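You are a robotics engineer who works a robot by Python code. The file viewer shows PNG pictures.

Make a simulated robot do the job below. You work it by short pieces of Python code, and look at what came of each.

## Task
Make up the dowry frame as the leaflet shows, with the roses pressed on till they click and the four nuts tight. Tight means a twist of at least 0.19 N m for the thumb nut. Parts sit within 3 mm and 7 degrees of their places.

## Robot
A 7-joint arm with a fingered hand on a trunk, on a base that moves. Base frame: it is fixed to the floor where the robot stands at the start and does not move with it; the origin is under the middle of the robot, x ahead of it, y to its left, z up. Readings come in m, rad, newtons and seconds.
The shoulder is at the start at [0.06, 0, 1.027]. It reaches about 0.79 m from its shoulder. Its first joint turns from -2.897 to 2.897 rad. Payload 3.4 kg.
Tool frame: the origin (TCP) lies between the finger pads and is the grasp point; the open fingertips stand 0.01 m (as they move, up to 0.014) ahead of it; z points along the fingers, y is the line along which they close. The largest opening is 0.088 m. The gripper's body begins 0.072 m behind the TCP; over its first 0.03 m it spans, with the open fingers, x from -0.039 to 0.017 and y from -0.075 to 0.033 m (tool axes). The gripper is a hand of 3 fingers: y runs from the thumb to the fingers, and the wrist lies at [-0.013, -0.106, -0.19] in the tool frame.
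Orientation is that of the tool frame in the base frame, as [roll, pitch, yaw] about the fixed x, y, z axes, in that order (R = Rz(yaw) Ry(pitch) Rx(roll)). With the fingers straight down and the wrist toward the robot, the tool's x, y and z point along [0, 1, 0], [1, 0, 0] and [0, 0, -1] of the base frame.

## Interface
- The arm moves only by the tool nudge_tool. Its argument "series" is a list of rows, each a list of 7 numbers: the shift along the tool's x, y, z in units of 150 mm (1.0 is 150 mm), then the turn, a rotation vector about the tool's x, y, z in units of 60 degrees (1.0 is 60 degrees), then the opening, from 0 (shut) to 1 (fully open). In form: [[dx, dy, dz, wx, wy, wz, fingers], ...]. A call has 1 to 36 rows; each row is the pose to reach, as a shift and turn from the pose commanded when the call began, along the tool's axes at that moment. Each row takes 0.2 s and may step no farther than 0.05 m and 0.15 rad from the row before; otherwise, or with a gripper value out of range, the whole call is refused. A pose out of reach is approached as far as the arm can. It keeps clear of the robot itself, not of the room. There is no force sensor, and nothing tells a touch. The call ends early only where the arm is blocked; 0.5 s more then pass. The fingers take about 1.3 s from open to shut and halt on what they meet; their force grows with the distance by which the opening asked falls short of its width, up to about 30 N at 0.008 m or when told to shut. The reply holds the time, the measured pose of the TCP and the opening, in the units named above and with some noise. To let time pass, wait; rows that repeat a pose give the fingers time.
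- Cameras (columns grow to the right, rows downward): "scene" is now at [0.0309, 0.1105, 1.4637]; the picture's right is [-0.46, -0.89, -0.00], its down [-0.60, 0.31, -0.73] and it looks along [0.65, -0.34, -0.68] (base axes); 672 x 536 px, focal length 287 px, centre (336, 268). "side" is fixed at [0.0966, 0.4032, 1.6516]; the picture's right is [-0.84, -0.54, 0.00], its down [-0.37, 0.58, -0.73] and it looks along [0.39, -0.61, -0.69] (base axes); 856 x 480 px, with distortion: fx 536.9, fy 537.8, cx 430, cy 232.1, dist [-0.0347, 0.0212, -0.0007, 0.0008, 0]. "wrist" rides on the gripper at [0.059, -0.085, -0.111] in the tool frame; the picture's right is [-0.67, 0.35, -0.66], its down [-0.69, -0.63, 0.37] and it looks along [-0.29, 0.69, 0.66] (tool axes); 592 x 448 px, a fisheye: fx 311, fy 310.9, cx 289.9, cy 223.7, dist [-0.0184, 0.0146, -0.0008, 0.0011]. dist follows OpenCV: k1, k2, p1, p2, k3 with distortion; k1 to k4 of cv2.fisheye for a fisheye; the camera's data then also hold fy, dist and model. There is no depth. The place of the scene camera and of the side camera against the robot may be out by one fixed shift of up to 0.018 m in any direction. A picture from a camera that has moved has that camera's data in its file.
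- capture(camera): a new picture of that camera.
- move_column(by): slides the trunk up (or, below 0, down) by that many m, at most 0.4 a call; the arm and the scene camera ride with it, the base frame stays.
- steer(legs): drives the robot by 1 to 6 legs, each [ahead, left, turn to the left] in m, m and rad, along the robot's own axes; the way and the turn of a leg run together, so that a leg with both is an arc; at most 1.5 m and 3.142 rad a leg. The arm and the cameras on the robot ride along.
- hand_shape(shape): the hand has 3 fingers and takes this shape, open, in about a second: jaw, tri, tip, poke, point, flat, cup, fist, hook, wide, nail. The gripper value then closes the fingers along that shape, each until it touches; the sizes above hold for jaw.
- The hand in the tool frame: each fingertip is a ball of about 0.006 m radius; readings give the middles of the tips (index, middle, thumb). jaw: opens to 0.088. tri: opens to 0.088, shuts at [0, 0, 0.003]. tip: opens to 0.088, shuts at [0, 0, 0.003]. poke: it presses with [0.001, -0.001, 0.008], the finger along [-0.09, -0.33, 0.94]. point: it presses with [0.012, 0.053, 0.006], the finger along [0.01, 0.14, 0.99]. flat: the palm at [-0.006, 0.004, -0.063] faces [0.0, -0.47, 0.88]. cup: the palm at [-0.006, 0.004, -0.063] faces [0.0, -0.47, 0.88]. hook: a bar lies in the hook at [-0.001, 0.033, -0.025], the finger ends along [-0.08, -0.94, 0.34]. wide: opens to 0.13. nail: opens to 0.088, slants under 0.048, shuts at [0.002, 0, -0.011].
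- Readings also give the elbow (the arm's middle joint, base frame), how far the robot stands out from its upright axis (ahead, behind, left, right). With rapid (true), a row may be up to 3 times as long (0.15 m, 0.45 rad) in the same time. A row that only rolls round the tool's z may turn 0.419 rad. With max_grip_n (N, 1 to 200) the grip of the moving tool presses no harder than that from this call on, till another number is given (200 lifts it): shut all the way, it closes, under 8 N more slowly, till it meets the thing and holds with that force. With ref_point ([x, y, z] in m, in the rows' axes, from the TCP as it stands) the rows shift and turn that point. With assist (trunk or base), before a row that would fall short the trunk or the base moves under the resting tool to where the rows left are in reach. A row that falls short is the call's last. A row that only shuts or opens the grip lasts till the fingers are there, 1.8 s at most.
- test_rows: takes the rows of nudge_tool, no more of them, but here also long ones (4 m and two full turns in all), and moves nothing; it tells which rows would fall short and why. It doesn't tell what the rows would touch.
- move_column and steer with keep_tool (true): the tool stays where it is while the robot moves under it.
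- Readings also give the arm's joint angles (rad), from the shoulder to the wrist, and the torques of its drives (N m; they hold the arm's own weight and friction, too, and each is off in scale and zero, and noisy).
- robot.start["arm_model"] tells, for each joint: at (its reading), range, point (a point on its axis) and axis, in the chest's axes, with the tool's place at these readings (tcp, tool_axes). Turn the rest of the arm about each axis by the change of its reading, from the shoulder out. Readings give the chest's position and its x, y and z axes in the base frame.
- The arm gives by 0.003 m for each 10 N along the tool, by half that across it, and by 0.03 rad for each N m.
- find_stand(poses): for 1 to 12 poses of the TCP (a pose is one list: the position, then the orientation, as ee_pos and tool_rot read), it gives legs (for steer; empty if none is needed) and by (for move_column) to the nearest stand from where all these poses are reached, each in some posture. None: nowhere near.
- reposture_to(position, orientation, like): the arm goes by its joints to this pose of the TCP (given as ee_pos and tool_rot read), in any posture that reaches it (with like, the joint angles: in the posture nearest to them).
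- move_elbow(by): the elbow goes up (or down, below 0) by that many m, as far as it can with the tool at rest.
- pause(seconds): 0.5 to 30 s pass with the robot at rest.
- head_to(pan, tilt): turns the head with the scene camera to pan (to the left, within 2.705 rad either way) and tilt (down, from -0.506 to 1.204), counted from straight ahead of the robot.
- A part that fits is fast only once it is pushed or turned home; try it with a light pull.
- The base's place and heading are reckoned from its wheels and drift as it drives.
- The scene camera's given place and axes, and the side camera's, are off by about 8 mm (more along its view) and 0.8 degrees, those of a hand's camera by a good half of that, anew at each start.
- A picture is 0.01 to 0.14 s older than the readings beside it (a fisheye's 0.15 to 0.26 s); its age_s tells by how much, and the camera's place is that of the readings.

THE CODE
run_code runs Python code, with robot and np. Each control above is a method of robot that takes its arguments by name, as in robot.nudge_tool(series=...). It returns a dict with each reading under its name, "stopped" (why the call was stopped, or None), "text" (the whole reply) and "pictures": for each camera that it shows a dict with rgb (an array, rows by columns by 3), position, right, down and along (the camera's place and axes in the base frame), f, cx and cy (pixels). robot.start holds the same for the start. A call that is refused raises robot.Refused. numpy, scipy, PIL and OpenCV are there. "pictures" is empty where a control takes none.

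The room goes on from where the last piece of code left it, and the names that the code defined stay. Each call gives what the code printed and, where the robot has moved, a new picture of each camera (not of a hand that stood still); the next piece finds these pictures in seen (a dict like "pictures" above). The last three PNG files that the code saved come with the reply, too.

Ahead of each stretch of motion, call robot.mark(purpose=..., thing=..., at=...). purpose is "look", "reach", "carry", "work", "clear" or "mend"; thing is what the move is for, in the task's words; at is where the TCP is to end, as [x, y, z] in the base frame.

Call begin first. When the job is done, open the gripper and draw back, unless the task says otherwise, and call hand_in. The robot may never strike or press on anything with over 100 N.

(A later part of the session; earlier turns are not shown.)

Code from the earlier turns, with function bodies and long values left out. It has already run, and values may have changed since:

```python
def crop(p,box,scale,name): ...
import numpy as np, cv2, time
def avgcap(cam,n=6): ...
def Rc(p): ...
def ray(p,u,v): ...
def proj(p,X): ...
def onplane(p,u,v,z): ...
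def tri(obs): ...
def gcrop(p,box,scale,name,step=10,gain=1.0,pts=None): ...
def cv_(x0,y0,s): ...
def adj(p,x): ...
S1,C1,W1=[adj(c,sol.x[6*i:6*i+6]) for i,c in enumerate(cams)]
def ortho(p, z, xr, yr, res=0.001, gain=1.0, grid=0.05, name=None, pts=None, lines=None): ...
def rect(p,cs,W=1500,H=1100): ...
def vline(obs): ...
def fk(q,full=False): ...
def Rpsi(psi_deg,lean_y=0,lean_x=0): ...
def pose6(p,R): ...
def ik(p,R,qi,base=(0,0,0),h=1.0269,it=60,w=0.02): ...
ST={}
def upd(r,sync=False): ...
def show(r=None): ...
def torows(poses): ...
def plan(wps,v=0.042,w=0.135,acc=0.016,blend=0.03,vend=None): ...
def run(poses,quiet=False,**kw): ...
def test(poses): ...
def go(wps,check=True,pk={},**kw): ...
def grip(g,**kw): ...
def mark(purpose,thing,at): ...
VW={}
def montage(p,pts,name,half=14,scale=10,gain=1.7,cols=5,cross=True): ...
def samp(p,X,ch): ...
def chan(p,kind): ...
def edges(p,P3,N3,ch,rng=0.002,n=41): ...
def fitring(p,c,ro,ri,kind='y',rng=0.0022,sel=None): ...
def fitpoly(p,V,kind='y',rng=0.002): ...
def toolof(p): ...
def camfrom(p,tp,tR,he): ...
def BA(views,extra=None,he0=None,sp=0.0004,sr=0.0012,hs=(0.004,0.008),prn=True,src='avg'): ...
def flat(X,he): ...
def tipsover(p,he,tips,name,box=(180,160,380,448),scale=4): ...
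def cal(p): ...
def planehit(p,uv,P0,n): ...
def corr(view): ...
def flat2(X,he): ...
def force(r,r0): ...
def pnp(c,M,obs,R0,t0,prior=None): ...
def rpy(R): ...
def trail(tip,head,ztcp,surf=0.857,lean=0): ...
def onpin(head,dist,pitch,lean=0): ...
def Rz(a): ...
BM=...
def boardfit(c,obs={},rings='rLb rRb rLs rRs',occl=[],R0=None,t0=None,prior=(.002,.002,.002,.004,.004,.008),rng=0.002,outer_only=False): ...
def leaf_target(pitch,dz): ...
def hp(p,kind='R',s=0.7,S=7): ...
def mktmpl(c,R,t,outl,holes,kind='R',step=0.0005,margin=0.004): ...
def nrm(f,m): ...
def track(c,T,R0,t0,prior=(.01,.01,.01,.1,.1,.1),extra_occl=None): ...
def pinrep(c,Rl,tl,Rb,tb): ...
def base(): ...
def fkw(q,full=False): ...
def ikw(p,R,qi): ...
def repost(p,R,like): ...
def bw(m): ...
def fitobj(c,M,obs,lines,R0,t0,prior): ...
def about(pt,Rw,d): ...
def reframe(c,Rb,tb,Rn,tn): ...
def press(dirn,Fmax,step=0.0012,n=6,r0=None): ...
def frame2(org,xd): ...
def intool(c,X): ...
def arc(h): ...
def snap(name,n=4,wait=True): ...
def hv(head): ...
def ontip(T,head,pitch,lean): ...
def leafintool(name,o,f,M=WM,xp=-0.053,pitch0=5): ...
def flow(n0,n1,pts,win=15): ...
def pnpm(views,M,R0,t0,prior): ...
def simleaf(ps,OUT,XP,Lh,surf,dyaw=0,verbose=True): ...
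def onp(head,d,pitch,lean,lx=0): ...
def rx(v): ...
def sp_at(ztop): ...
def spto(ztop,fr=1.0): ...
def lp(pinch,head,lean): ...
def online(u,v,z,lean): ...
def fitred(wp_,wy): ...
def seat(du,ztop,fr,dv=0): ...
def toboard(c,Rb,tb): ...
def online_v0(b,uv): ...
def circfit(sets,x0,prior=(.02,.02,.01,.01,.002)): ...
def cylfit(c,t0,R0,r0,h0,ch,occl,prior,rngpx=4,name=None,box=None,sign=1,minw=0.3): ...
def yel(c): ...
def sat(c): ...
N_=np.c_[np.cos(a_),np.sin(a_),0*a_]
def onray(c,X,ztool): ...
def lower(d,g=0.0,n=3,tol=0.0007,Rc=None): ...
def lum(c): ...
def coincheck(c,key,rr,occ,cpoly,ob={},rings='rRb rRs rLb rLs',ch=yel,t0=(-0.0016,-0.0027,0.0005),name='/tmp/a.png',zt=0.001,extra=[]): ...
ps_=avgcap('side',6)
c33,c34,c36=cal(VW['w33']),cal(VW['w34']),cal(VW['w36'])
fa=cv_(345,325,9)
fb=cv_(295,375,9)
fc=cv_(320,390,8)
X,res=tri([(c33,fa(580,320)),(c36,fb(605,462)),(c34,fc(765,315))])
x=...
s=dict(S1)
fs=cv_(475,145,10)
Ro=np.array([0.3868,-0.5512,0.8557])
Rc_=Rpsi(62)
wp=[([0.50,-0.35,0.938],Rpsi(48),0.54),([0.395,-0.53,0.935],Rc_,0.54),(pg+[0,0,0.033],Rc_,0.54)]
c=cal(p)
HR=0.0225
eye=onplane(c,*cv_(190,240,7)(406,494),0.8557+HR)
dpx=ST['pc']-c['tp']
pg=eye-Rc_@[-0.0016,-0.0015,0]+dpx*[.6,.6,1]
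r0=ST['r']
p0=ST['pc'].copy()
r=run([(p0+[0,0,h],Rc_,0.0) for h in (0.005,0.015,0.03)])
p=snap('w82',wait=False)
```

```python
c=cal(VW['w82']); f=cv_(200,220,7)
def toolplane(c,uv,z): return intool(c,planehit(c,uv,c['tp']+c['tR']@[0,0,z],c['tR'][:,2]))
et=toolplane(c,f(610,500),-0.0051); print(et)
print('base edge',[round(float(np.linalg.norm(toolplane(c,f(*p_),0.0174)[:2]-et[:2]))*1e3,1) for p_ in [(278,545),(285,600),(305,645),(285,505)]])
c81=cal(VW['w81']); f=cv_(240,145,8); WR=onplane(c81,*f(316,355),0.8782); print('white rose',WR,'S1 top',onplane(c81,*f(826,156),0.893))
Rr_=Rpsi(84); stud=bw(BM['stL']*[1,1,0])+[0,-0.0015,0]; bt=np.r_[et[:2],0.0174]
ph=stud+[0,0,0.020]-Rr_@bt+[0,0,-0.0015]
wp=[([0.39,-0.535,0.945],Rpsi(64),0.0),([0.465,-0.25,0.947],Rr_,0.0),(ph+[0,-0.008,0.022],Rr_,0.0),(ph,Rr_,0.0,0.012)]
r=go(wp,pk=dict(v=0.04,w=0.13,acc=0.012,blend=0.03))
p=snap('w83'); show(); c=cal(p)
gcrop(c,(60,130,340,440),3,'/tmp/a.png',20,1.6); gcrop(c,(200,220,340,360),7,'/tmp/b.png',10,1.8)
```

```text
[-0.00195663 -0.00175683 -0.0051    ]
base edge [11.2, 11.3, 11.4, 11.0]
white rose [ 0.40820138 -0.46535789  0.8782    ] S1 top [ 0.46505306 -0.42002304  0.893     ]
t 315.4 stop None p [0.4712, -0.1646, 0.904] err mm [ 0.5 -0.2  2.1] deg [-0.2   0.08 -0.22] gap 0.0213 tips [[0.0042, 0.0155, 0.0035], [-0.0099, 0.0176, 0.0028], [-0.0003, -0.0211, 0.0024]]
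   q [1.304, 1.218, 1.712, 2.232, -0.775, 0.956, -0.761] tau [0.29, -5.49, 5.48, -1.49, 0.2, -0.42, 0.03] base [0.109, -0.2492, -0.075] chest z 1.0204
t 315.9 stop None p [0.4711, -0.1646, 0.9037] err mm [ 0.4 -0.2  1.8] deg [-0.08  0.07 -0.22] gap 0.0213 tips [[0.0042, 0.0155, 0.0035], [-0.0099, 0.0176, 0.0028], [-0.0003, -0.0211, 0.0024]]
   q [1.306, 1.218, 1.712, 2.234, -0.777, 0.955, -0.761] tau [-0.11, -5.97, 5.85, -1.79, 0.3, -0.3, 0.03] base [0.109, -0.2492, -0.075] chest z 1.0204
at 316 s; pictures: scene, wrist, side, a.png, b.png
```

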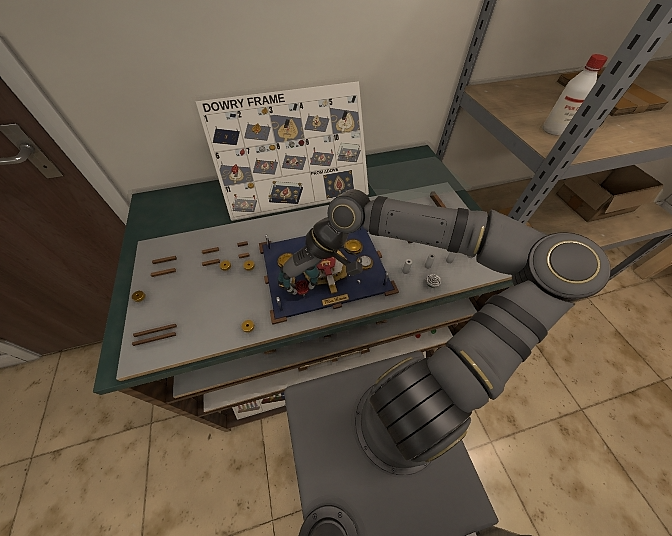

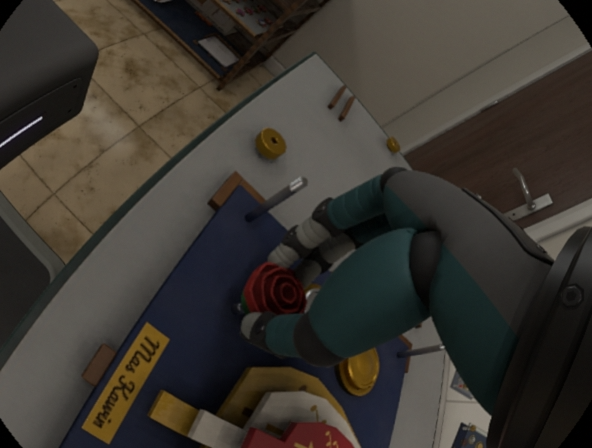

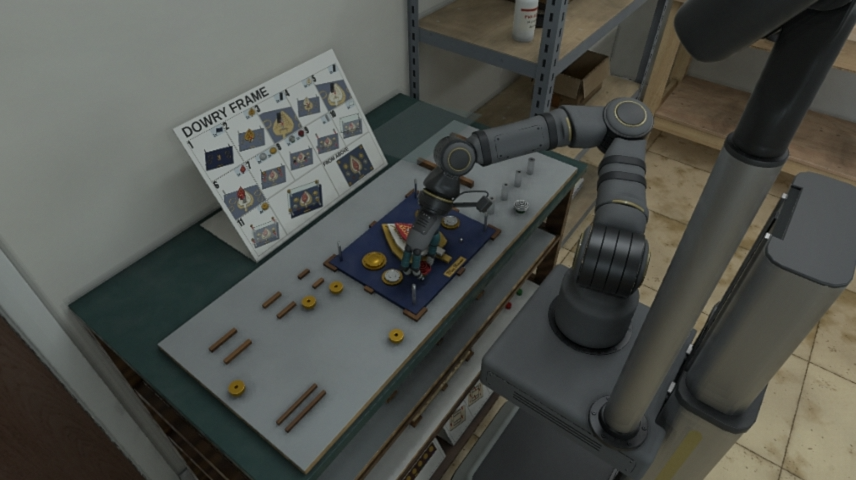

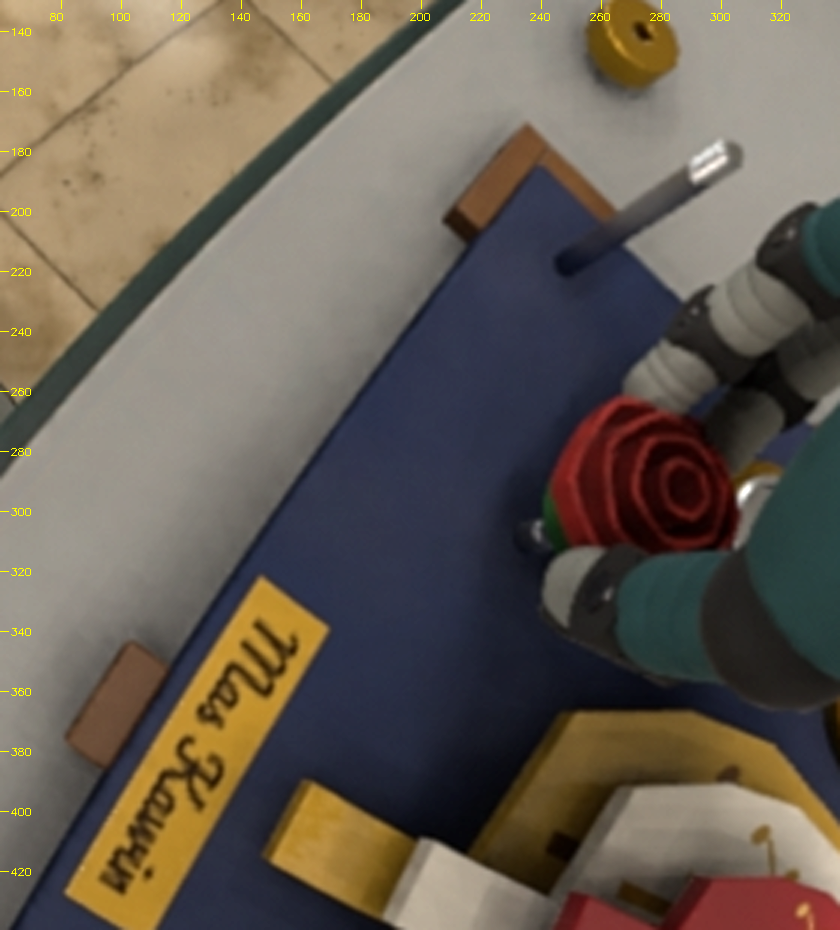

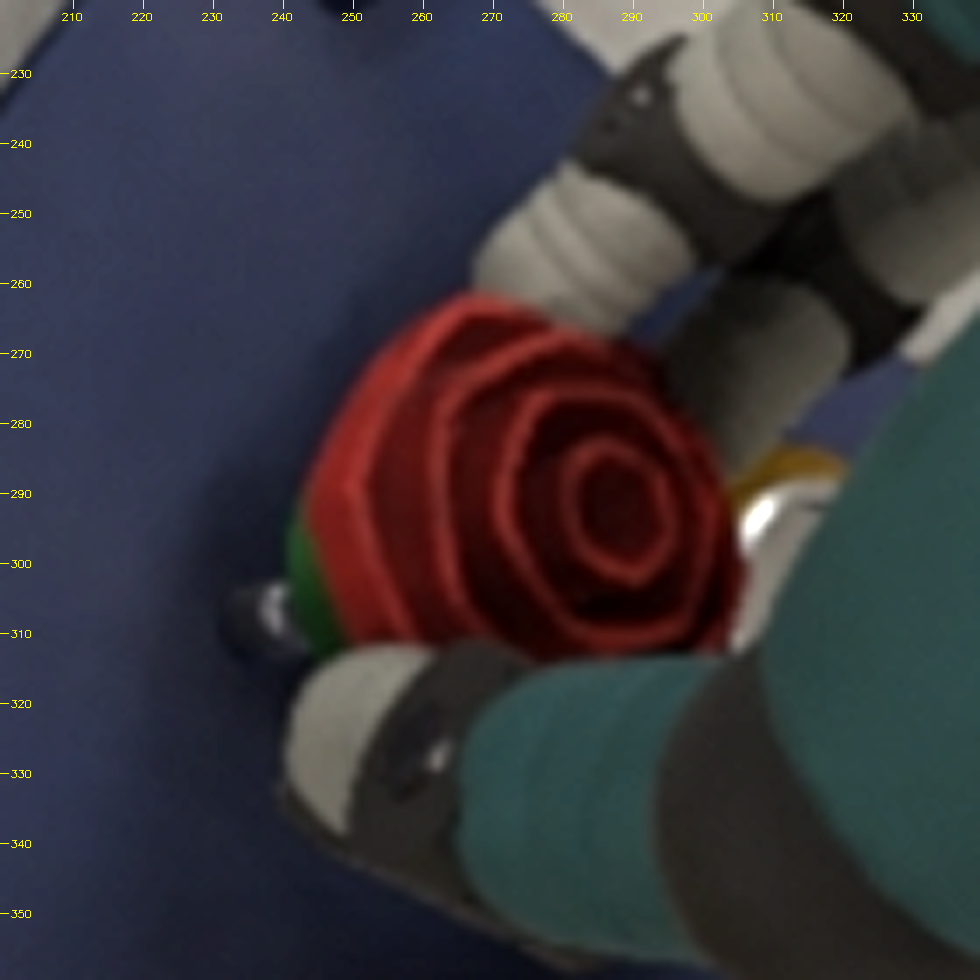

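```python
fa=cv_(60,130,3); fb=cv_(200,220,7)
ob=dict(np1=fa(330,629),np4=fa(261,575),np3=fa(64,892),FLb=fa(567,263),FLt=fa(734,155),stL=fb(291,613))
Rb,tb=boardfit(c,ob,'',[])
et=toolplane(c,fb(619,510),-0.0051); print(et)
print('base edge',[round(float(np.linalg.norm(toolplane(c,fb(*p_),0.0174)[:2]-et[:2]))*1e3,1) for p_ in [(286,550),(291,600),(308,645),(292,510)]])
stud=Rb@(BM['stL']*[1,1,0])+tb; bw_=c['tp']+c['tR']@np.r_[et[:2],0.0174]
print('rose bottom - stud foot',np.round((bw_-stud)*1e3,1))
```

```text
board shift [ 0.7 -2.7  0.7  1.9  1.7 -3.5] edge pts 0 med px None {'np1': [0.4, -0.4], 'np4': [0.1, 0.0], 'np3': [-0.1, 0.1], 'FLb': [0.1, 0.1], 'FLt': [-1.0, -0.2], 'stL': [-0.5, 0.5]}
[-0.0028889  -0.00186321 -0.0051    ]
base edge [11.3, 11.4, 11.4, 11.3]
rose bottom - stud foot [ 1.2  1.7 19.3]
at 316 s; pictures: none, as the robot has not moved
```

```python
d=stud-bw_; zs=ST['p'][2]+d[2]; print('seated TCP z',zs)
p0=ST['pc'].copy(); pm=ST['p']+d
mark('work','red rose',pm)
r=run([(p0+d*np.array(f_),Rr_,0.0) for f_ in [(.6,.6,.2),(1,1,.45),(1,1,.62),(1,1,.7)]],max_grip_n=30); r0=ST['r']; print('miss',np.round((pm-ST['p'])*1e3,1))
def pressrep(step,n,Fmax,r0,zs):
    for i in range(n):
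        r=run([(ST['pc']+[0,0,step],ST['Rc'],ST['g'])],quiet=True); F=force(r,r0)
        print('cmd',round((ST['pc'][2]-zs)*1e3,1),'above seat',round((ST['p'][2]-zs)*1e3,1),'xy',np.round((ST['p']-pm)[:2]*1e3,1),'F',np.round(F,1),'gap',r['finger_gap'])
        if abs(F[2])>Fmax or r['stopped']: break
pressrep(-0.0018,6,12,r0,zs)
p=snap('w84'); gcrop(p,(200,220,340,360),7,'/tmp/b.png',10,1.8)
```

```text
seated TCP z 0.8844160300042097
t 317.1 stop None p [0.4698, -0.1658, 0.889] err mm [0.3 0.3 0.6] deg [-0.08  0.07 -0.22] gap 0.0198 tips [[0.0048, 0.0165, 0.0026], [-0.009, 0.0158, 0.0032], [-0.0003, -0.0211, 0.0024]]
   q [1.307, 1.227, 1.672, 2.25, -0.799, 0.929, -0.775] tau [-0.48, -6.05, 5.56, -1.5, 0.2, -0.42, 0.03] base [0.109, -0.2492, -0.075] chest z 1.0204
miss [ 0.1 -0.5 -4.6]
cmd 2.2 above seat 5.0 xy [-0.6  0.1] F [ 0.1 -0.3  0.4] gap 0.0198
cmd 0.4 above seat 2.8 xy [-0.5  1.5] F [0.7 1.9 2.9] gap 0.0198
cmd -1.4 above seat 0.7 xy [1.3 0.6] F [ 1.4  2.1 -1.6] gap 0.0184
cmd -3.2 above seat -0.8 xy [ 0.7 -0.2] F [1.1 1.4 1. ] gap 0.0181
cmd -5.0 above seat -1.7 xy [-1.9  1.2] F [-5.8  3.4  3.9] gap 0.0188
cmd -6.8 above seat -2.2 xy [-1.5  1.1] F [-4.4  1.1  8.7] gap 0.0187
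at 321 s; pictures: scene, wrist, side, b.png
```

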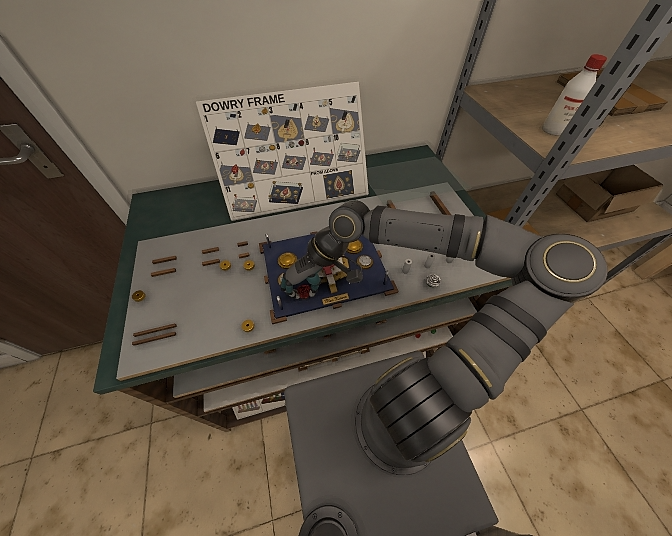

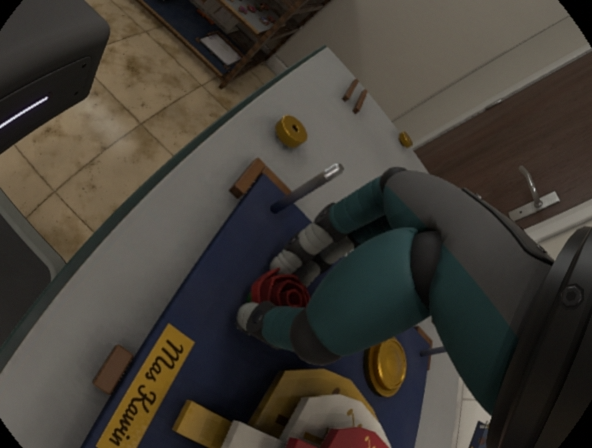

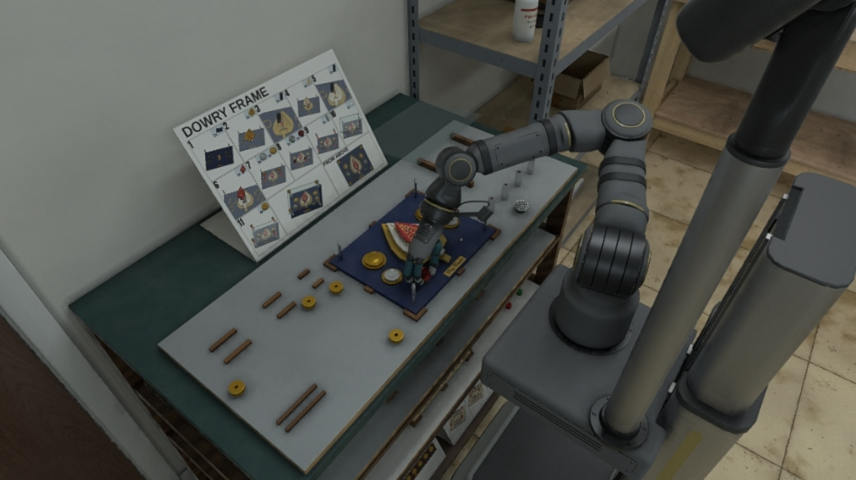

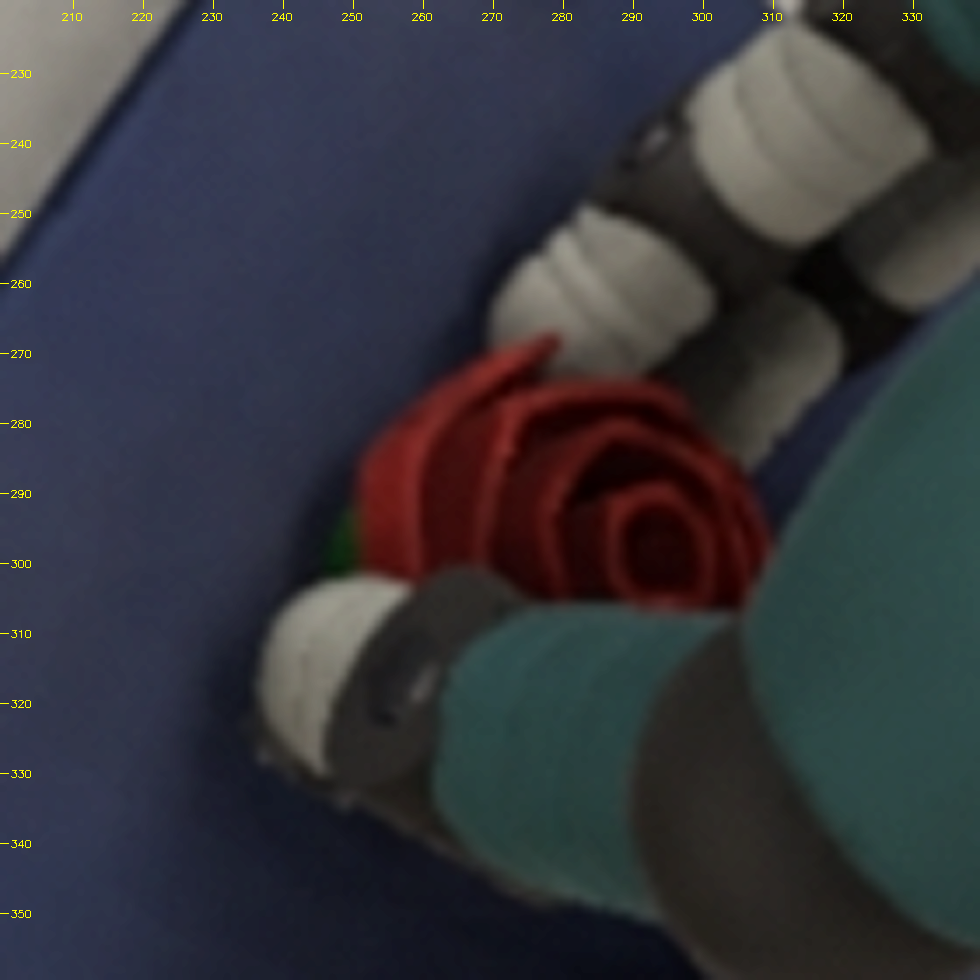

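```python
show(); c=cal(VW['w84'])
gcrop(c,(100,150,360,448),3,'/tmp/a.png',20,1.6)
ps_=avgcap('side',6); gcrop(ps_,(395,240,465,310),12,'/tmp/b.png',10,1.8)
pc_=avgcap('scene',6); gcrop(pc_,(270,255,340,320),12,'/tmp/c.png',10,1.8)
```

```text
t 321.1 stop None p [0.4683, -0.1652, 0.8822] err mm [-1.2  0.9  4.6] deg [-0.02  0.12 -0.22] gap 0.0183 tips [[0.0027, 0.0155, 0.0034], [-0.0086, 0.0161, 0.0028], [0.0048, -0.0189, 0.002]]
   q [1.304, 1.23, 1.644, 2.262, -0.815, 0.904, -0.778] tau [0.68, -6.78, 3.52, -2.38, -1.14, -0.43, -0.17] base [0.109, -0.2492, -0.075] chest z 1.021
at 321 s; pictures: a.png, b.png, c.png
```

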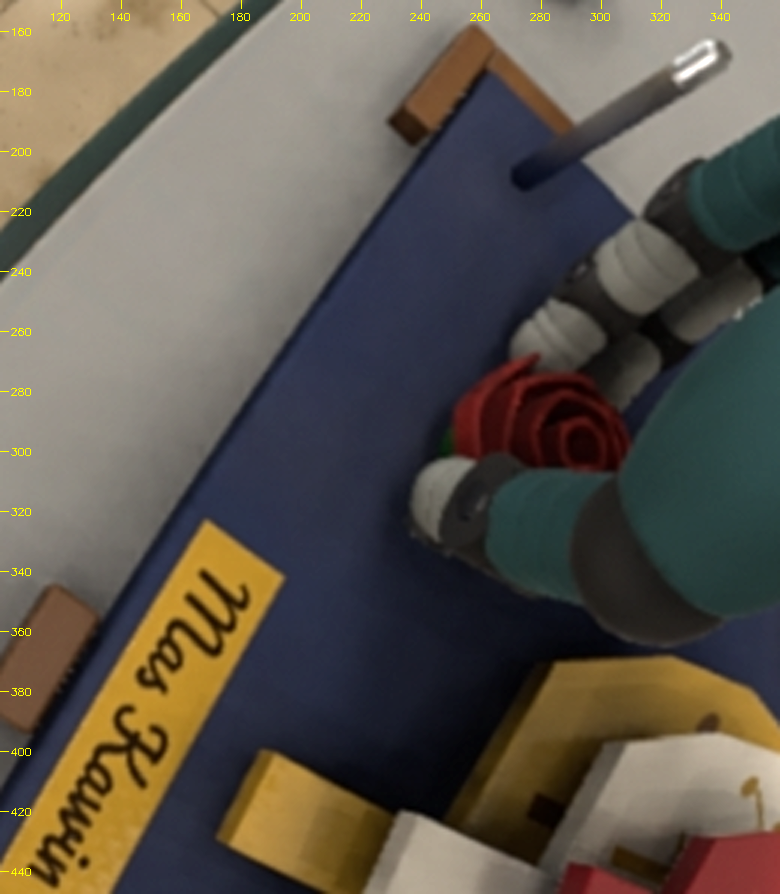

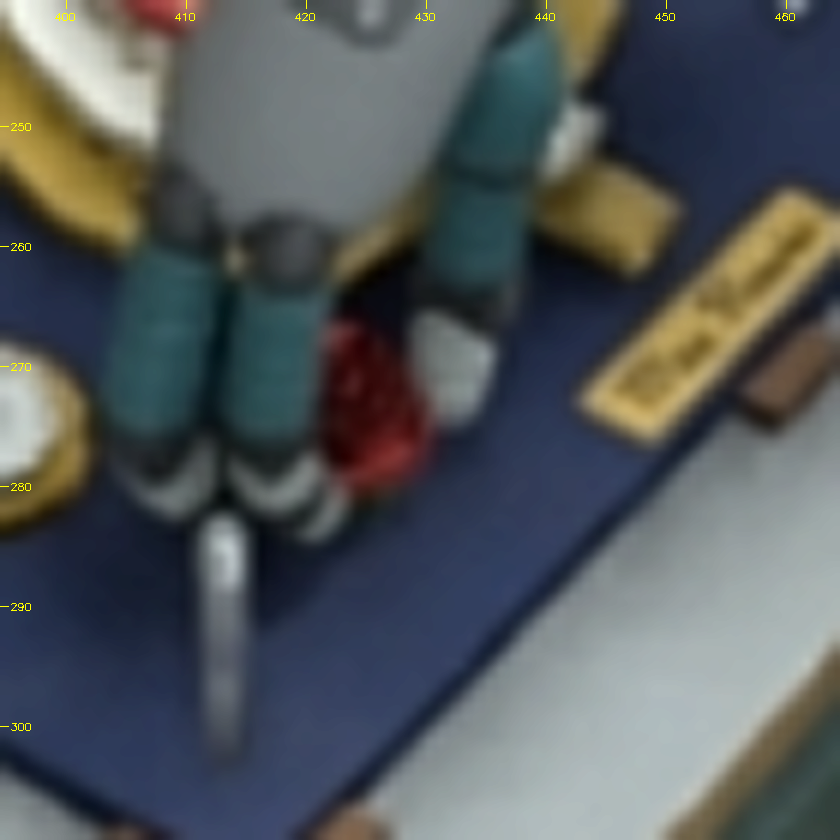

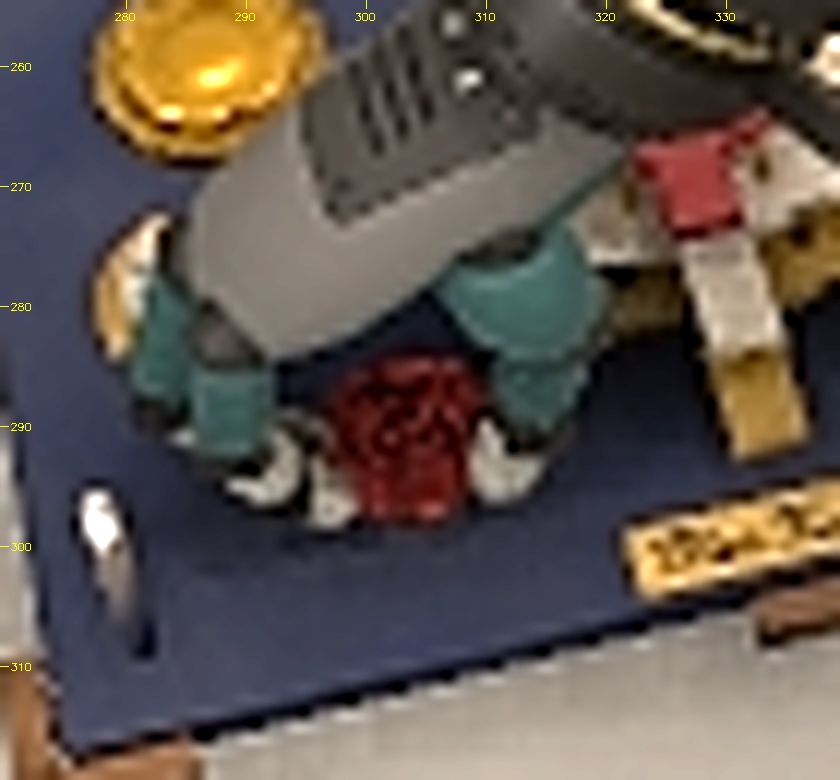

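```python
fa=cv_(100,150,3); fb=cv_(200,220,7)
ob=dict(np1=fa(286,578),np4=fa(205,518),FLb=fa(524,177),FLt=fa(721,52))
Rb,tb=boardfit(c,ob,'',[],prior=(.002,.002,.002,.003,.003,.005))
stud=Rb@(BM['stL']*[1,1,0])+tb
def nearaxis(c,uv,foot):
    d=ray(c,*uv); o=c['position']; k=((foot[:2]-o[:2])@d[:2])/(d[:2]@d[:2]); return np.round((o+d*k-foot)*1e3,1)
print('eye',nearaxis(c,fb(661,555),stud),'at z=22.5',np.round((onplane(c,*fb(661,555),stud[2]+0.0225)-stud)*1e3,1))
for z in (0,0.002,0.004): print(z,[np.round(np.linalg.norm((onplane(c,*fb(*p_),stud[2]+z)-stud)[:2])*1e3,1) for p_ in [(326,560),(333,535),(350,512)]])
print('TCP-stud',np.round((c['tp']-stud)*1e3,1))
```

```text
board shift [ 1.3 -3.8  1.7 -0.4  0.7 -4.9] edge pts 0 med px None {'np1': [-0.3, -0.1], 'np4': [0.2, 0.3], 'FLb': [0.5, -0.4], 'FLt': [-0.2, 0.0]}
eye [-0.1  0.1 21.5] at z=22.5 [-0.7 -0.6 22.5]
0 [np.float64(11.8), np.float64(11.8), np.float64(11.4)]
0.002 [np.float64(13.0), np.float64(12.8), np.float64(12.2)]
0.004 [np.float64(14.2), np.float64(14.0), np.float64(13.2)]
TCP-stud [-5.4  4.7 14.1]
at 321 s; pictures: none, as the robot has not moved
```

```python
mark('work','red rose',ST['p']+[0,0,0.004])
r=run([(ST['pc']+[0.001,-0.001,0.003],Rr_,0.0)],max_grip_n=6); print(np.round(force(r,r0),1))
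for i in range(3):
    r=run([(ST['pc']+[0,0,0.0018],Rr_,0.0)],quiet=True); F=force(r,r0); print('cmd',round((ST['pc'][2]-zs)*1e3,1),'above seat',round((ST['p'][2]-zs)*1e3,1),np.round(F,1),r['fingertips'])
    if F[2]<-4: break
p=snap('w85'); gcrop(p,(200,220,340,360),7,'/tmp/b.png',10,1.8); gcrop(p,(100,150,360,448),3,'/tmp/a.png',20,1.6)
```

```text
t 321.9 stop None p [0.4668, -0.1651, 0.8825] err mm [-3.7  2.   1.9] deg [-0.07  0.24 -0.16] gap 0.0203 tips [[0.0065, 0.013, 0.0032], [-0.0101, 0.018, 0.004], [0.0007, -0.0202, 0.0022]]
   q [1.307, 1.23, 1.648, 2.26, -0.812, 0.909, -0.78] tau [1.19, -6.2, 5.6, -5.14, -1.51, -1.56, -0.4] base [0.109, -0.2491, -0.075] chest z 1.0209
[-9.8  2.3  3. ]
cmd -2.0 above seat -1.3 [-7.3  3.5 -4. ] [[0.0064, 0.0139, 0.0028], [-0.0094, 0.0175, 0.0044], [0.0011, -0.0196, 0.0028]]
at 323 s; pictures: scene, wrist, side, b.png, a.png
```

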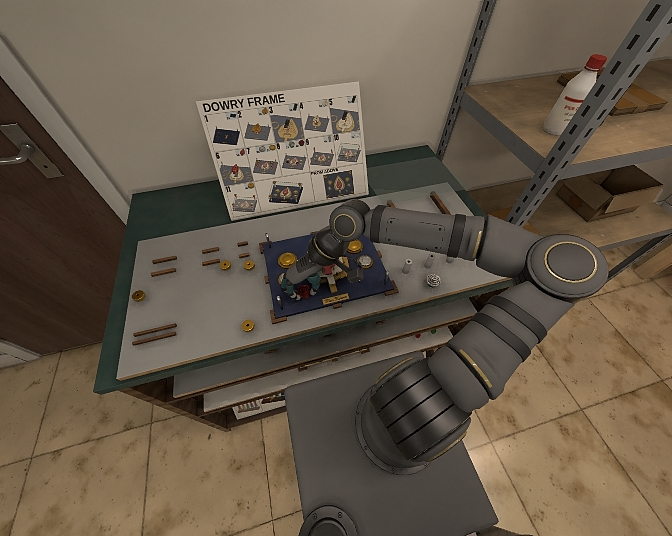

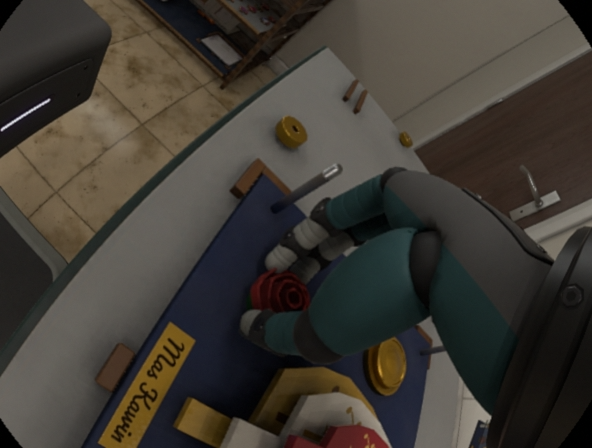

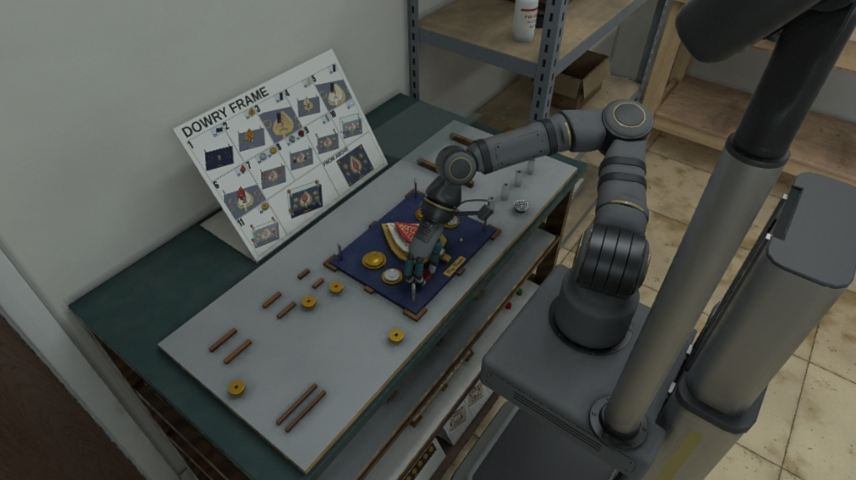

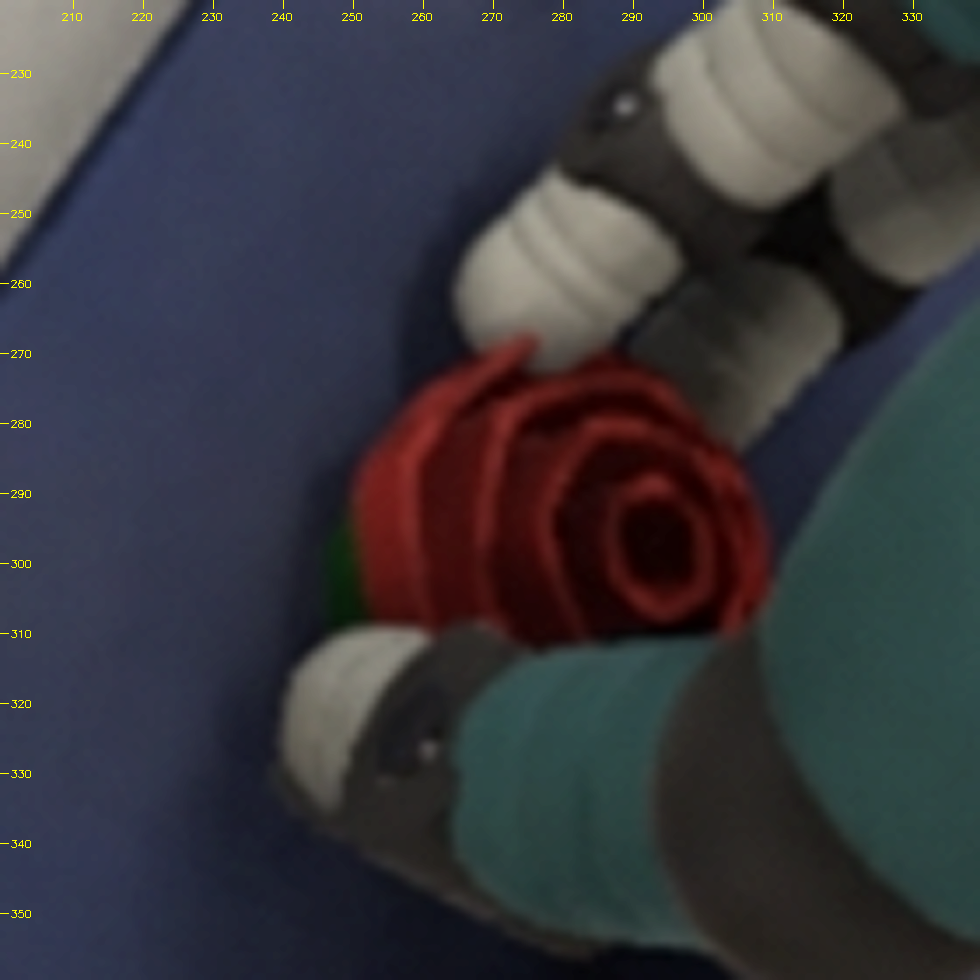

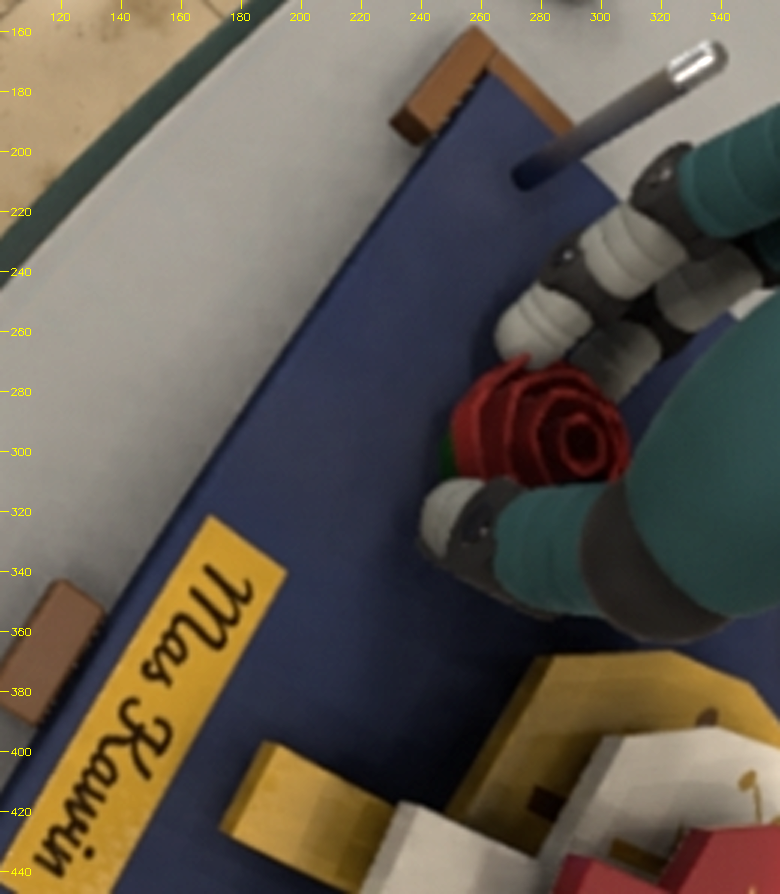

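```python
p1=ST['pc']+[-0.0005,0,0]
mark('clear','red rose',p1+[0,0,0.04])
r=run([(p1,Rr_,0.5),(p1+[0,0,0.004],Rr_,0.54),(p1+[0,0,0.016],Rr_,0.54),(p1+[0,-0.002,0.035],Rr_,0.54)])
p=snap('w86',wait=False); gcrop(p,(180,230,320,370),7,'/tmp/b.png',10,1.8)
Ro=np.r_[WR[:2]+[-0.0005,0.0005],0.8557]; Rc_=Rpsi(70)
pg=Ro-Rc_@[-0.0016,-0.0015,0]; pg[2]=0.872
mark('reach','white rose',pg)
wp=[([0.465,-0.21,0.94],Rpsi(82),0.54),([0.415,-0.44,0.938],Rc_,0.54),(pg+[0,0,0.033],Rc_,0.54)]
r=go(wp,pk=dict(v=0.042,w=0.14,acc=0.014,blend=0.03))
p=snap('w87'); show(); c=cal(p); print(ST['pc']-c['tp'],ST['r']['elbow'])
gcrop(c,(190,240,320,370),7,'/tmp/a.png',10,1.4,pts=proj(c,np.vstack([Ro+N_*0.011,Ro+[0,0,0.0225]])))
```

```text
t 325.4 stop None p [0.47, -0.1695, 0.9176] err mm [ 0.  -0.4  0.2] deg [-0.02  0.12 -0.16] gap 0.0462 tips [[0.0048, 0.0291, 0.0033], [-0.0075, 0.0298, 0.0027], [0.0003, -0.0295, 0.0026]]
   q [1.332, 1.208, 1.759, 2.224, -0.737, 0.995, -0.773] tau [0.08, -6.14, 5.97, -1.89, 0.38, -0.24, 0.06] base [0.109, -0.2491, -0.075] chest z 1.0203
t 328.1 stop None p [0.4056, -0.4631, 0.9053] err mm [-1.1 -0.2  0.3] deg [ 0.35 -0.31  0.14] gap 0.0465 tips [[0.0048, 0.0291, 0.0033], [-0.0075, 0.0298, 0.0027], [0.0003, -0.0295, 0.0026]]
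   q [1.967, 1.468, 1.735, 1.908, -0.787, 1.524, -1.316] tau [0.17, -8.27, 6.31, -0.71, 0.37, -0.1, -0.01] base [0.109, -0.2492, -0.075] chest z 1.021
t 328.6 stop None p [0.4056, -0.4631, 0.9055] err mm [-1.1 -0.2  0.5] deg [ 0.13 -0.41  0.09] gap 0.0465 tips [[0.0048, 0.0291, 0.0033], [-0.0075, 0.0298, 0.0027], [0.0003, -0.0295, 0.0026]]
   q [1.967, 1.466, 1.735, 1.909, -0.787, 1.524, -1.316] tau [-0.14, -8.25, 6.54, -0.47, 0.45, -0.09, 0.04] base [0.109, -0.2492, -0.075] chest z 1.021
[ 0.00029957 -0.00103169 -0.00116298] [0.0783, -0.4978, 1.053]
at 329 s; pictures: scene, wrist, side, b.png, a.png
```

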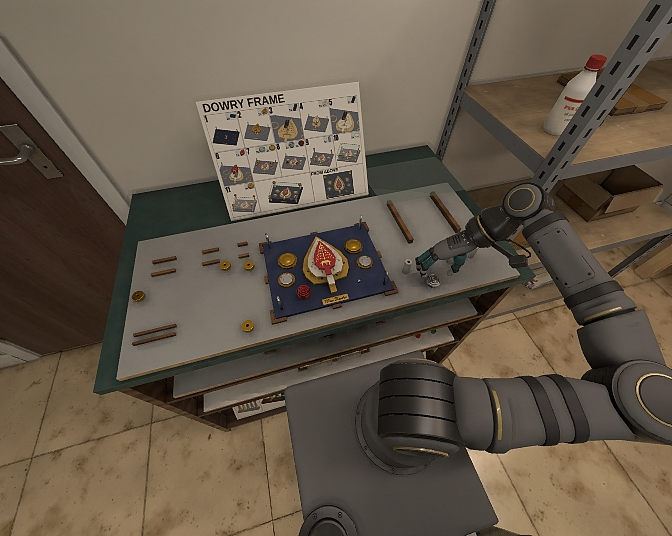

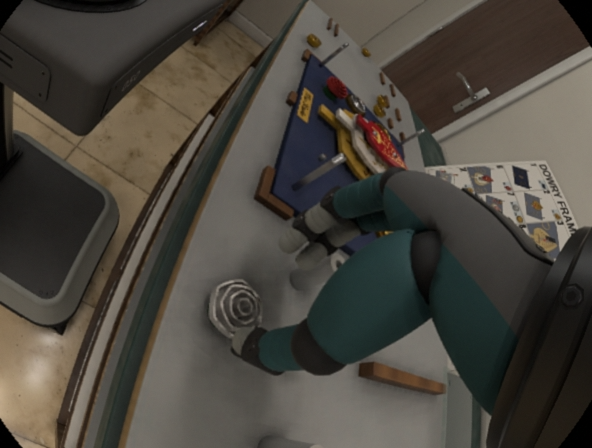

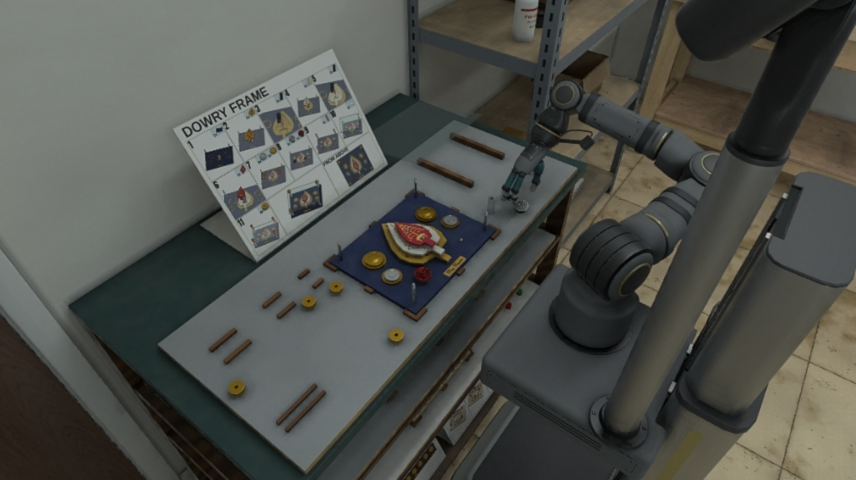

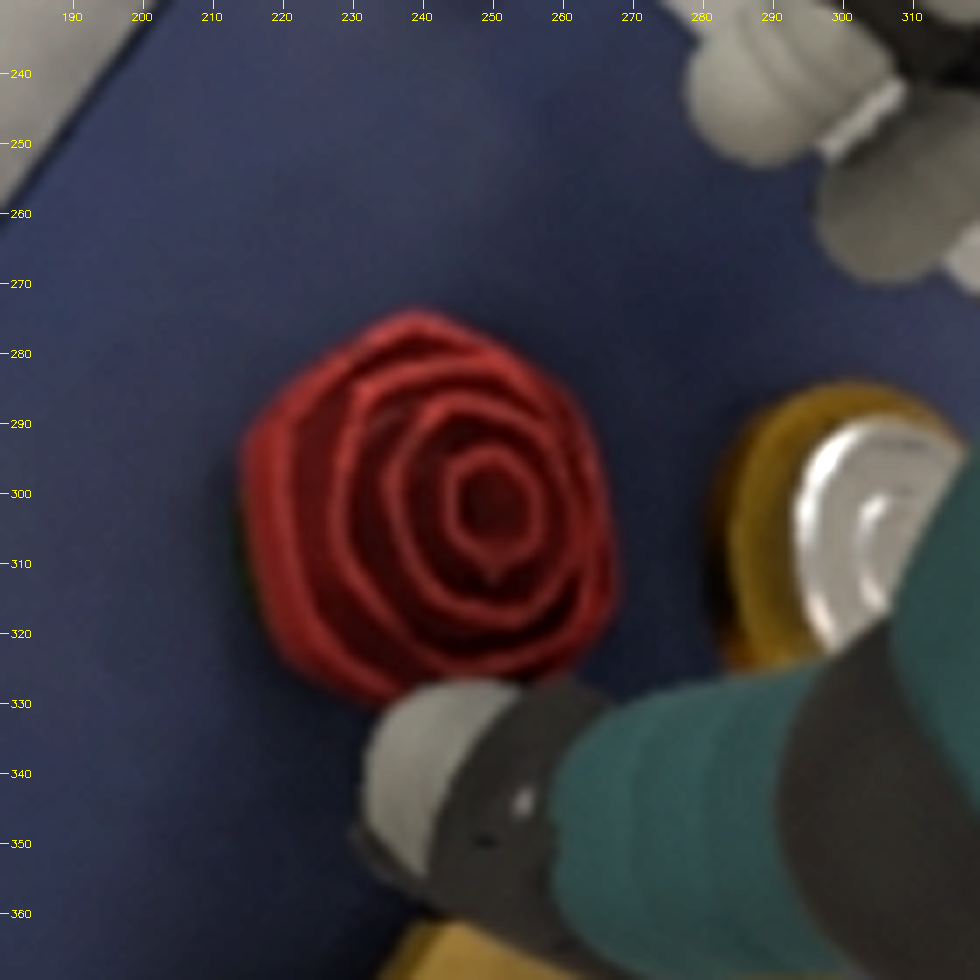

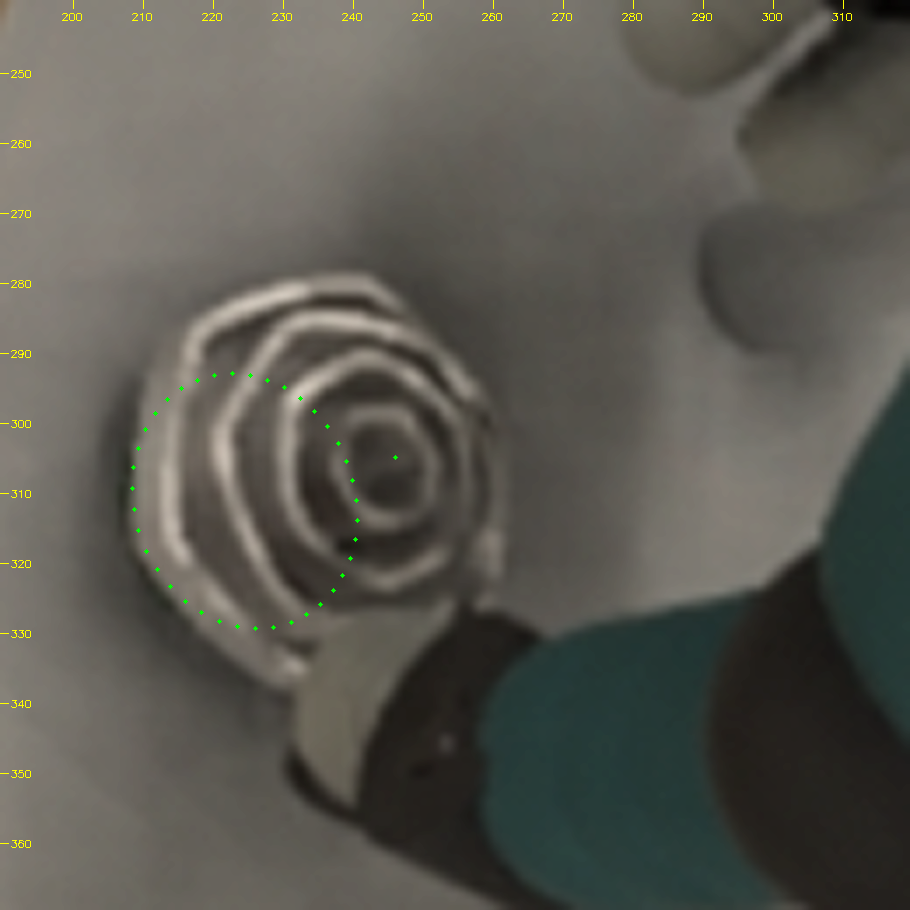

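```python
eye=onplane(c,*cv_(190,240,7)(386,467),0.8557+HR); print(eye)
dpx=ST['pc']-c['tp']
pg=eye-Rc_@[-0.001,-0.0015,0]+dpx*[.6,.6,1]; pg[2]=0.8557+0.0145+0.003+min(dpx[2],-0.0015); print(pg)
r=go([(pg,Rc_,0.54)],pk=dict(v=0.016,acc=0.009))
r=grip(0.0,max_grip_n=18); ztop=ST['p'][2]-0.8782; print(ztop)
Rr_=Rpsi(80); stud=bw(BM['stR']*[1,1,0])+[0.0005,-0.0025,0]; bt=np.array([-0.002,-0.0018,ztop+HR])
ph=stud+[0,0,0.022]-Rr_@bt+[0,0,-0.0015]
mark('carry','white rose',ph-[0,0,0.022])
p0=ST['pc'].copy()
wp=[(p0+[0,0,0.02],Rc_,0.0,0.013),(p0+[0.002,0.012,0.072],Rc_,0.0),([0.455,-0.32,0.947],Rr_,0.0),(ph+[0,0,0.018],Rr_,0.0),(ph,Rr_,0.0,0.012)]
r=go(wp,pk=dict(v=0.035,w=0.13,acc=0.012,blend=0.025))
p=snap('w88'); show(); c=cal(p)
gcrop(c,(100,100,360,448),3,'/tmp/a.png',20,1.6); gcrop(c,(200,220,340,360),7,'/tmp/b.png',10,1.5)
```

```text
[ 0.4070526 -0.4658935  0.8782   ]
[ 0.40680568 -0.46476096  0.8717    ]
t 329.7 stop None p [0.4058, -0.4652, 0.8744] err mm [-1.  -0.4  2.7] deg [ 0.15 -0.36  0.09] gap 0.0465 tips [[0.0048, 0.0291, 0.0033], [-0.0075, 0.0298, 0.0027], [0.0003, -0.0295, 0.0026]]
   q [1.974, 1.524, 1.662, 1.927, -0.86, 1.484, -1.346] tau [-0.43, -7.67, 6.29, -0.42, 0.36, -0.16, -0.01] base [0.109, -0.2492, -0.075] chest z 1.0234
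t 331.2 stop None p [0.4058, -0.4652, 0.8743] err mm [-1.  -0.4  2.6] deg [ 0.13 -0.41  0.09] gap 0.0277 tips [[0.0047, 0.0182, 0.0033], [-0.0101, 0.019, 0.0027], [0.0015, -0.0199, 0.0015]]
   q [1.974, 1.522, 1.662, 1.927, -0.862, 1.484, -1.347] tau [-0.13, -7.94, 6.54, -0.22, 0.46, -0.08, 0.03] base [0.109, -0.2492, -0.075] chest z 1.0234
-0.0039000000000000146
t 334.1 stop None p [0.4626, -0.2974, 0.906] err mm [ 0.2 -0.1  0.9] deg [-0.01  0.12 -0.35] gap 0.0254 tips [[0.006, 0.0173, 0.0029], [-0.01, 0.0184, 0.0026], [0.0015, -0.0199, 0.0015]]
   q [1.651, 1.358, 1.737, 2.15, -0.757, 1.23, -1.035] tau [0.24, -6.22, 5.97, -1.22, 0.37, -0.21, -0.02] base [0.109, -0.2492, -0.075] chest z 1.0215
t 334.6 stop None p [0.461, -0.2989, 0.9079] err mm [-1.4 -1.6  2.8] deg [-0.01  0.12  0.11] gap 0.0259 tips [[0.006, 0.0173, 0.0029], [-0.0084, 0.0179, 0.0024], [0.0015, -0.0199, 0.0015]]
   q [1.648, 1.36, 1.735, 2.145, -0.757, 1.236, -1.044] tau [-0.46, -6.31, 5.83, -1.38, 0.42, -0.16, 0.0] base [0.109, -0.2492, -0.075] chest z 1.0215
at 335 s; pictures: scene, wrist, side, a.png, b.png
```

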